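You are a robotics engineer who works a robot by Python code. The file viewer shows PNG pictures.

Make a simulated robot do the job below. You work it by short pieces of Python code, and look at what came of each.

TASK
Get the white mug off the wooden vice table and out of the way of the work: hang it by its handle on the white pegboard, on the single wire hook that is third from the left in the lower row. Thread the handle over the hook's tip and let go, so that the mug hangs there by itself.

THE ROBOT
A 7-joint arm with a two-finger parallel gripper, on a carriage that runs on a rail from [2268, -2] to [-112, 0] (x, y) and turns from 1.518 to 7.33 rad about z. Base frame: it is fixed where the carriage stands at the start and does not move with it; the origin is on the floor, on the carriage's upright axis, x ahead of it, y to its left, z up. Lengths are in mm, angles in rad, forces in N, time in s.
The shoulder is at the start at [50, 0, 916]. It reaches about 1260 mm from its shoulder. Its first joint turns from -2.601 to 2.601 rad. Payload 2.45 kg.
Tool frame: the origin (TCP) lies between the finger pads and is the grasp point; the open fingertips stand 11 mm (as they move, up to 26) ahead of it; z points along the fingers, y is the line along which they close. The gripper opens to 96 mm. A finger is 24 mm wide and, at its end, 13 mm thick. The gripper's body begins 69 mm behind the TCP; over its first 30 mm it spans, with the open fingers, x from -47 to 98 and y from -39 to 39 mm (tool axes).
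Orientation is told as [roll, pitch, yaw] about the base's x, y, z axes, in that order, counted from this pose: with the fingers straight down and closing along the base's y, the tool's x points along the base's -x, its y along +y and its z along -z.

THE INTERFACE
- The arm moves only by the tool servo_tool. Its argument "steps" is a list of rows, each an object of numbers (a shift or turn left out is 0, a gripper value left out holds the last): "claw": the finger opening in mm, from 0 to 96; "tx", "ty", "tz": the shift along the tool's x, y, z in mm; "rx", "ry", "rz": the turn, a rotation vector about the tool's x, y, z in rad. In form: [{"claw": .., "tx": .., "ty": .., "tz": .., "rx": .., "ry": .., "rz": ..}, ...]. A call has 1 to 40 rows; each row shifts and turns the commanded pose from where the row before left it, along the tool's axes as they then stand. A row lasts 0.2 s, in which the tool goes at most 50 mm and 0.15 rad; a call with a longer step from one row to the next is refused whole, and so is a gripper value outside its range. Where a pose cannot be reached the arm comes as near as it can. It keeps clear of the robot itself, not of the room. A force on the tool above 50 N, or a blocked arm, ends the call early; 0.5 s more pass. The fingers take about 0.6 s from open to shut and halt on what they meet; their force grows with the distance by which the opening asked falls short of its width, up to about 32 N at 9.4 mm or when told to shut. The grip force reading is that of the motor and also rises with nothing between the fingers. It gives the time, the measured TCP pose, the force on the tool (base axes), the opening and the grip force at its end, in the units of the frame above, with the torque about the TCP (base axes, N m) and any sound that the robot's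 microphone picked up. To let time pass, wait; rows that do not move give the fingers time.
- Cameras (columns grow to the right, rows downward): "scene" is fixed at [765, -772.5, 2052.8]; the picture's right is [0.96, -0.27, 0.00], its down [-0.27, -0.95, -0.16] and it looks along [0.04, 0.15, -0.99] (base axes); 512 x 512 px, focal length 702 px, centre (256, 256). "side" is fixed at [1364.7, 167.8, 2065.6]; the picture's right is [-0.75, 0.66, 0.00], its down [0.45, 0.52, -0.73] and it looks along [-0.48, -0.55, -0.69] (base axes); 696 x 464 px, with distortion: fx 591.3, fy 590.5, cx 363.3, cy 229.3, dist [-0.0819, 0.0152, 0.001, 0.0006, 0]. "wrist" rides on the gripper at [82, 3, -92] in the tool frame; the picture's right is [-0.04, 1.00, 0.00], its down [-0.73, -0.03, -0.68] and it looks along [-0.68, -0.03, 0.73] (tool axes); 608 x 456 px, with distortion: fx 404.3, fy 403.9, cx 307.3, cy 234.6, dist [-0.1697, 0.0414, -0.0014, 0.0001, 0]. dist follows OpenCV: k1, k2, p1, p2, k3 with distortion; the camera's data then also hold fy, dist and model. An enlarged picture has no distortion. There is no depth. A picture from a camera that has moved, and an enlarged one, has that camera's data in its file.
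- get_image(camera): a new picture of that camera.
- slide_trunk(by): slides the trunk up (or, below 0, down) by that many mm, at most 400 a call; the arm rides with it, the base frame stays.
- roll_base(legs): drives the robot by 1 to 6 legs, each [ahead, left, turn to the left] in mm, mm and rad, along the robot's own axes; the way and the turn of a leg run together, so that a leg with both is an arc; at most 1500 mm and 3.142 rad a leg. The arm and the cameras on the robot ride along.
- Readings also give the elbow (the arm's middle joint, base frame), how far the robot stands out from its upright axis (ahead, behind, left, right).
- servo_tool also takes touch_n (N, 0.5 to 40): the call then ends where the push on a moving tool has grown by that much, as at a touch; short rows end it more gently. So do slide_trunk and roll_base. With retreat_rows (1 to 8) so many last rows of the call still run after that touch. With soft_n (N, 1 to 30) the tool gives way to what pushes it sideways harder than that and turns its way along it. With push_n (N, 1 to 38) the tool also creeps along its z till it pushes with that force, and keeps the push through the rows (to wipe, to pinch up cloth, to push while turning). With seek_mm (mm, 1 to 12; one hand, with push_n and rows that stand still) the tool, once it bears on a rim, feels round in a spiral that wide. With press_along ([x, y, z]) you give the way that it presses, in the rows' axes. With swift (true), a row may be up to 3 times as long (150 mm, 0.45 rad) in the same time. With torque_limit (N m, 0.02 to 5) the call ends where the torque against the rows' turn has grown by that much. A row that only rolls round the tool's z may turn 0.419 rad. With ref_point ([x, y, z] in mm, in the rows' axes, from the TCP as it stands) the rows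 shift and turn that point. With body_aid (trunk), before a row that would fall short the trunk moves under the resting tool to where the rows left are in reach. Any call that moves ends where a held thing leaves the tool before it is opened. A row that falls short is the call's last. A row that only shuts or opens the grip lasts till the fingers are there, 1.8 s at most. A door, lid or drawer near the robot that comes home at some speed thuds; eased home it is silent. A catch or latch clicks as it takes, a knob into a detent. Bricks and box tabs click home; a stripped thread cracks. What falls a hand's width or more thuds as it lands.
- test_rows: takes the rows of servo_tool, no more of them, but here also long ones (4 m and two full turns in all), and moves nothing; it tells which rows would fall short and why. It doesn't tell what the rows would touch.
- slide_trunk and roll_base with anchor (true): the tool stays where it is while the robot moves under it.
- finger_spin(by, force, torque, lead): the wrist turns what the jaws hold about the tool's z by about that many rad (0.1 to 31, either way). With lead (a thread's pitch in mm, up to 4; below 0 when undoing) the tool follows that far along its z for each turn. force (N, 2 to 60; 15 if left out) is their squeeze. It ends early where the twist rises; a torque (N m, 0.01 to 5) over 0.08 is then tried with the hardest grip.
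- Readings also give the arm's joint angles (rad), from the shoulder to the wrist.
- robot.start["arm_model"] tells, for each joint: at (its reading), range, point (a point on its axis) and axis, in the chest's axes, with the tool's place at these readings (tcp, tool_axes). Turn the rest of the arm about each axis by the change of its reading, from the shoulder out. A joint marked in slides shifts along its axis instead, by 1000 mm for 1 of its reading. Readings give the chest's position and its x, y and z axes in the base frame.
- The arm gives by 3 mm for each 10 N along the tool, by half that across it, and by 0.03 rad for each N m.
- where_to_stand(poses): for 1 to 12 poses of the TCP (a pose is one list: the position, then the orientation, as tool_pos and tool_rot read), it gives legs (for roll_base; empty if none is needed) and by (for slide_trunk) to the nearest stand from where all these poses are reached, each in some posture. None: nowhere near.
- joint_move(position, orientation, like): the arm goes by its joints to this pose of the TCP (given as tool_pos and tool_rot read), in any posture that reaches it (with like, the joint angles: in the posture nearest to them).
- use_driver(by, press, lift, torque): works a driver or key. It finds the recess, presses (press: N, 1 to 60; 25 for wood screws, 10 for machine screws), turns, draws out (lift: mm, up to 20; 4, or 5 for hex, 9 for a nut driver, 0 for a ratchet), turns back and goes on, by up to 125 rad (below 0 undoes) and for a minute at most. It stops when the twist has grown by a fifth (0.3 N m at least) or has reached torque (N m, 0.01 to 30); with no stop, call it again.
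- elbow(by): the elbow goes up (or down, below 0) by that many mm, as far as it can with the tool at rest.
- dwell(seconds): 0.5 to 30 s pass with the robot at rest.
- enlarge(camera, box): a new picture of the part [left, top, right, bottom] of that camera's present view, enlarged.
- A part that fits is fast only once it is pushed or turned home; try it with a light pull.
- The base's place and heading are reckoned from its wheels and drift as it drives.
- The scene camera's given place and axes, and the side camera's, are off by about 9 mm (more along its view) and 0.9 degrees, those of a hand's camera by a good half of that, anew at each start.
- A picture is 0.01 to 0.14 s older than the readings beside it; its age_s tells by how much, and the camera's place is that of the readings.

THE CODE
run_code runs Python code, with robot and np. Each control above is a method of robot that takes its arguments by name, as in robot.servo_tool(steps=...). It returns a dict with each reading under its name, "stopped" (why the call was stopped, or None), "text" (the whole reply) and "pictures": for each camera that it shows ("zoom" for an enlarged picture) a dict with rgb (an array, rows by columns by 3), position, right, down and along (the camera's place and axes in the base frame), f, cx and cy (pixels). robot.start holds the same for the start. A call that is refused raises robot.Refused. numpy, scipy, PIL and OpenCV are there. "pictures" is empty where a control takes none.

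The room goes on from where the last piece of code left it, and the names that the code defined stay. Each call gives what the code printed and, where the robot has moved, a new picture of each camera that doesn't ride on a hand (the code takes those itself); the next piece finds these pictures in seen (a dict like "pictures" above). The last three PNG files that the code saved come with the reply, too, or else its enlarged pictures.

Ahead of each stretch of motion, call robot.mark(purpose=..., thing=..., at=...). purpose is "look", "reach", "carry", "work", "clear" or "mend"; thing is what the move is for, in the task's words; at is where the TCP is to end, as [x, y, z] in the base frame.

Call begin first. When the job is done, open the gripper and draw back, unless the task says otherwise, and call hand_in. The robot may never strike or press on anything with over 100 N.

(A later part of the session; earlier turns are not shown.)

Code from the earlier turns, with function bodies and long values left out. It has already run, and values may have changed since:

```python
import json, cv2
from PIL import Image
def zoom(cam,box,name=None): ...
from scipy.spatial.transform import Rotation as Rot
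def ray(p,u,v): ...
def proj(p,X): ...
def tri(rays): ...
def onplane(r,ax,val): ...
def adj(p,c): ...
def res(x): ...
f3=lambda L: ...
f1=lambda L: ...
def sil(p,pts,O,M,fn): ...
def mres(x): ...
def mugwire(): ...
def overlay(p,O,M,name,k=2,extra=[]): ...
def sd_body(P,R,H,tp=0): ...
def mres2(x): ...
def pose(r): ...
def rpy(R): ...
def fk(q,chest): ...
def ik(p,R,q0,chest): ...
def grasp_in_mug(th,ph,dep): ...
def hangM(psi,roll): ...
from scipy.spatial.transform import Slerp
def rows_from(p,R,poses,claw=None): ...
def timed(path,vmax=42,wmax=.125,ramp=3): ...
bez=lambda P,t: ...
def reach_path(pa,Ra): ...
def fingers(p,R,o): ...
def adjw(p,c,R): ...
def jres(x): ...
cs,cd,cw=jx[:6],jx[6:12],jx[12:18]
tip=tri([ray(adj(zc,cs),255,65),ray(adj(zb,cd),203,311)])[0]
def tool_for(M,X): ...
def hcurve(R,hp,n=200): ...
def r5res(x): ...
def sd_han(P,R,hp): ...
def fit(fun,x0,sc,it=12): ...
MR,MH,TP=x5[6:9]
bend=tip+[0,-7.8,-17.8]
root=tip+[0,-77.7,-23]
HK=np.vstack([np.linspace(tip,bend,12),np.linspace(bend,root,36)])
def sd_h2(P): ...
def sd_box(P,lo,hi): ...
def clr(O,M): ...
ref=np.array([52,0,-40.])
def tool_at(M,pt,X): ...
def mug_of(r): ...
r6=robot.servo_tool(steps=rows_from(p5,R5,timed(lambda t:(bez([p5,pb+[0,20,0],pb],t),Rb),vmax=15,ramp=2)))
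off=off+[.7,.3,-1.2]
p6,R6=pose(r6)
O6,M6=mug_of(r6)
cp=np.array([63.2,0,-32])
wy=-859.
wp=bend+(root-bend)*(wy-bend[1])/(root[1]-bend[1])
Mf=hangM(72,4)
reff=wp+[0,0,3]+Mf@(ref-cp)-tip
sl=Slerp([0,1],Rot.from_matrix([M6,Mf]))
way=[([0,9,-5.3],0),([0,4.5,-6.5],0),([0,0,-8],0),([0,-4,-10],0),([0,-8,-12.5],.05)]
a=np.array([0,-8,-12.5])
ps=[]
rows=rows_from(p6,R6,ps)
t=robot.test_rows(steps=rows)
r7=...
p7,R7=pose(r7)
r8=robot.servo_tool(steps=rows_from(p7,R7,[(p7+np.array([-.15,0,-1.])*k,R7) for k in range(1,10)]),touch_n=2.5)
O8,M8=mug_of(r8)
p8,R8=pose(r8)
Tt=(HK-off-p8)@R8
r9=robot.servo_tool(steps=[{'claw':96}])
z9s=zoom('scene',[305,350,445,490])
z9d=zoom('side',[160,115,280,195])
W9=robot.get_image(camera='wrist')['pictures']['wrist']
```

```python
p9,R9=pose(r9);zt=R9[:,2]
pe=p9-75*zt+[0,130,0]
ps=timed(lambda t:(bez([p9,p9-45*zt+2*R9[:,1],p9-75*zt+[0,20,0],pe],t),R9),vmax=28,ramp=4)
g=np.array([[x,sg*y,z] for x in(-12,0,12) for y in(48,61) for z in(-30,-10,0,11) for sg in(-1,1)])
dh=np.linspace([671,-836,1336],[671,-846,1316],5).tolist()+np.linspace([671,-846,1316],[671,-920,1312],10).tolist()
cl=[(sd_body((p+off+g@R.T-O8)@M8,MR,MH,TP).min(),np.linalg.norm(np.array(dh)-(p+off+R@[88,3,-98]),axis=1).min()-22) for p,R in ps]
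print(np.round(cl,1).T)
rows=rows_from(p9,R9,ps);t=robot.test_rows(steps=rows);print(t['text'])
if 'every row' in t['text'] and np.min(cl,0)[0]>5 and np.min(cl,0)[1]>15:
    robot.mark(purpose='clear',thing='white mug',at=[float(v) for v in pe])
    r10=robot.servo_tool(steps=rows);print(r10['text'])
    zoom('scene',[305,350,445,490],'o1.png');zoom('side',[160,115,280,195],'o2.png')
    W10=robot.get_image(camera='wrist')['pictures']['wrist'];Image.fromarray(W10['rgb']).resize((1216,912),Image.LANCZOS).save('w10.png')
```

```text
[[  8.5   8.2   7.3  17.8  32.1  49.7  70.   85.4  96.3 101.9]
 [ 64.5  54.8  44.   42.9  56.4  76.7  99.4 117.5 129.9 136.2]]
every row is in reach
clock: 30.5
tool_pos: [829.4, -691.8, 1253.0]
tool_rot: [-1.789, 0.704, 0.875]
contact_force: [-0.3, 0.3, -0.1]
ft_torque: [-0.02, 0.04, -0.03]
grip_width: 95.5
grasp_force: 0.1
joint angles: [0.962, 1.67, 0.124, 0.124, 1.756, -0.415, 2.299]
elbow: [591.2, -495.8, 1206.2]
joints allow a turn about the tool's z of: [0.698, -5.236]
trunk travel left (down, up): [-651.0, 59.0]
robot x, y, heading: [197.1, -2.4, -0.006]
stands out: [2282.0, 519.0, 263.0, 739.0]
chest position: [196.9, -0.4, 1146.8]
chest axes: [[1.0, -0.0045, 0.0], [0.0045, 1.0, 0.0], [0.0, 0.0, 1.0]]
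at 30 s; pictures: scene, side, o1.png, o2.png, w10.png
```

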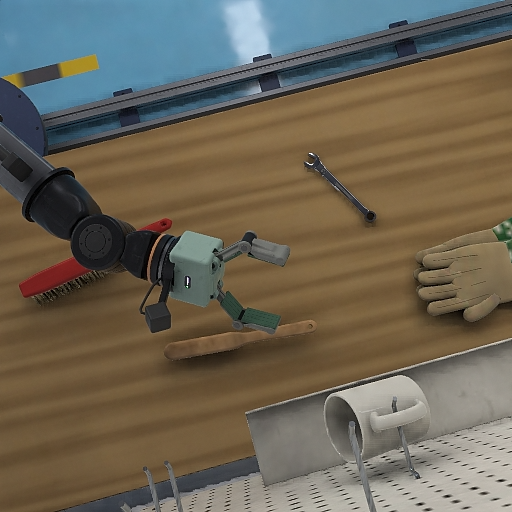

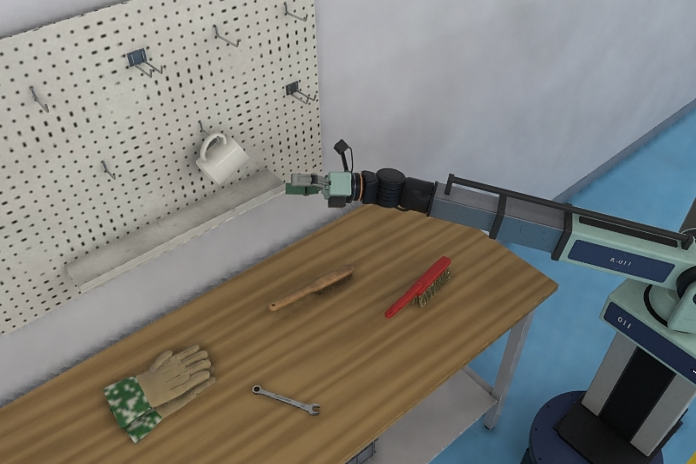

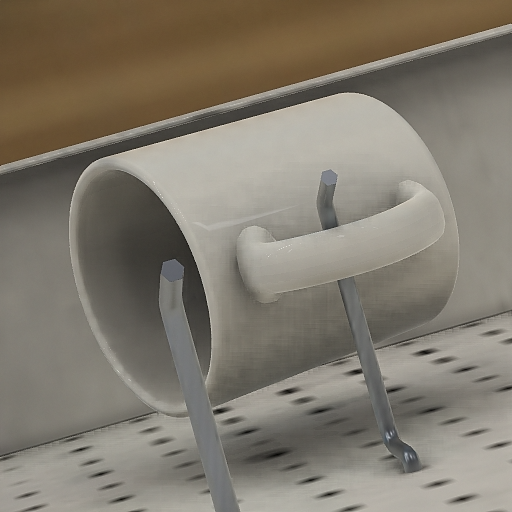

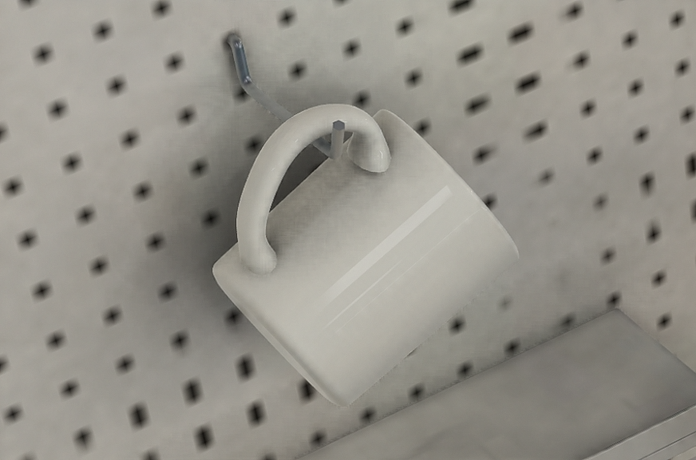

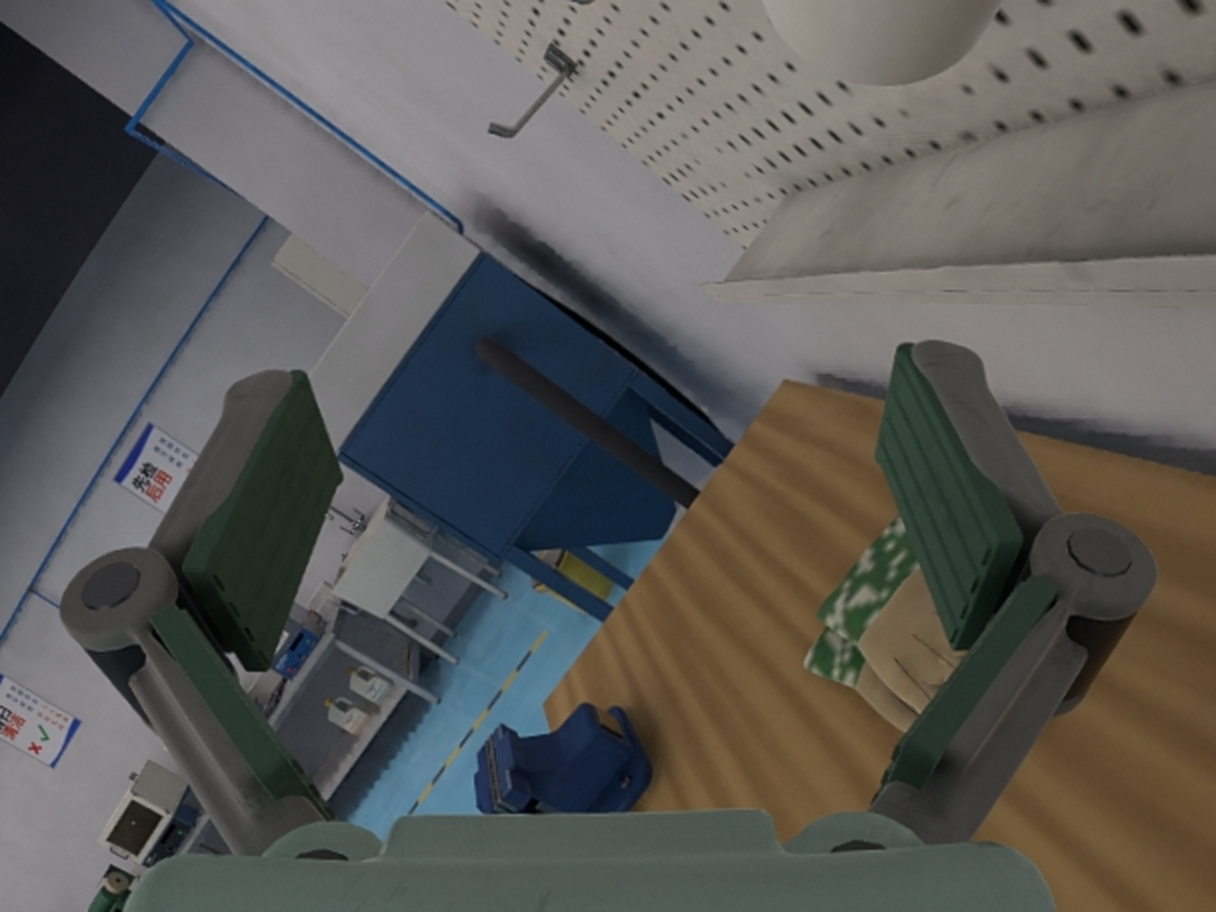

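```python
print('leftmost hook',onplane(ray(adjw(W10,cw,pose(r10)[1]),277,23),1,-925))
robot.dwell(seconds=3)
A=zoom('scene',[305,350,445,490],'o1.png')
robot.dwell(seconds=0.7)
B=zoom('scene',[305,350,445,490],'o2.png')
zoom('side',[160,115,280,195],'o3.png')
ga,gb=[cv2.cvtColor(x['rgb'],cv2.COLOR_RGB2GRAY).astype(np.float32)[150:300,60:150] for x in(A,B)]
print('rim shift px',cv2.phaseCorrelate(ga,gb))
```

```text
leftmost hook [1387.928 -925.    1338.212]
rim shift px ((-0.0002776413110510134, -0.005331310395902733), 0.9986320876721982)
at 34 s; pictures: scene, side, o1.png, o2.png, o3.png
```

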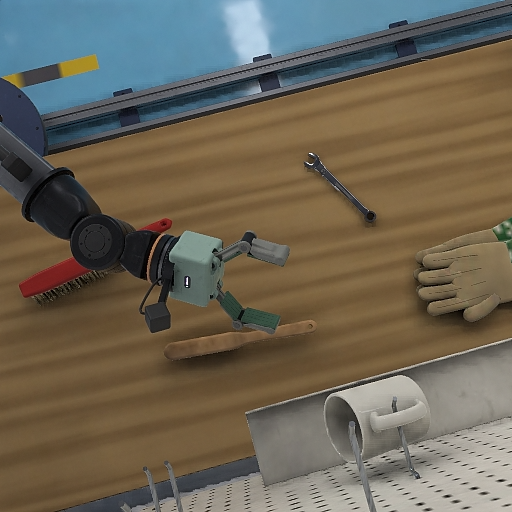

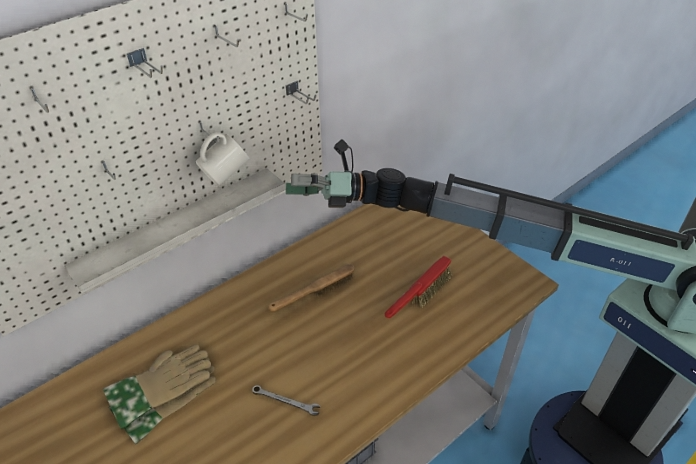

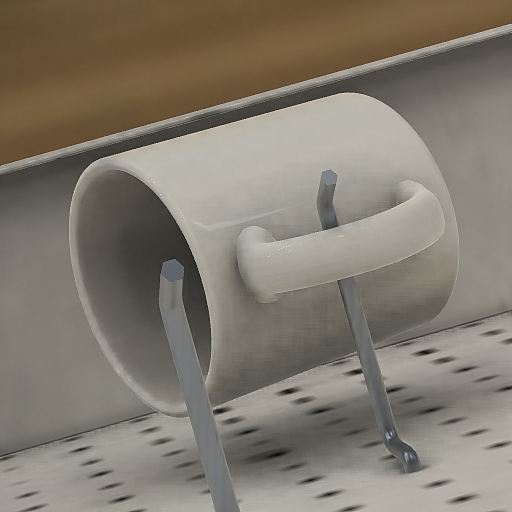

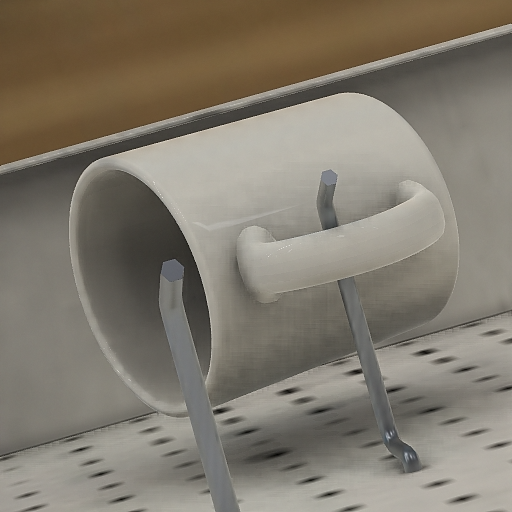

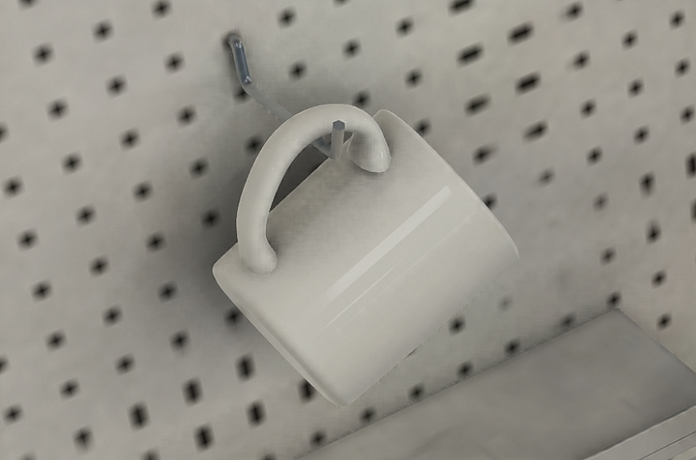

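Request:
hand_in()

```text
Handed in.
```

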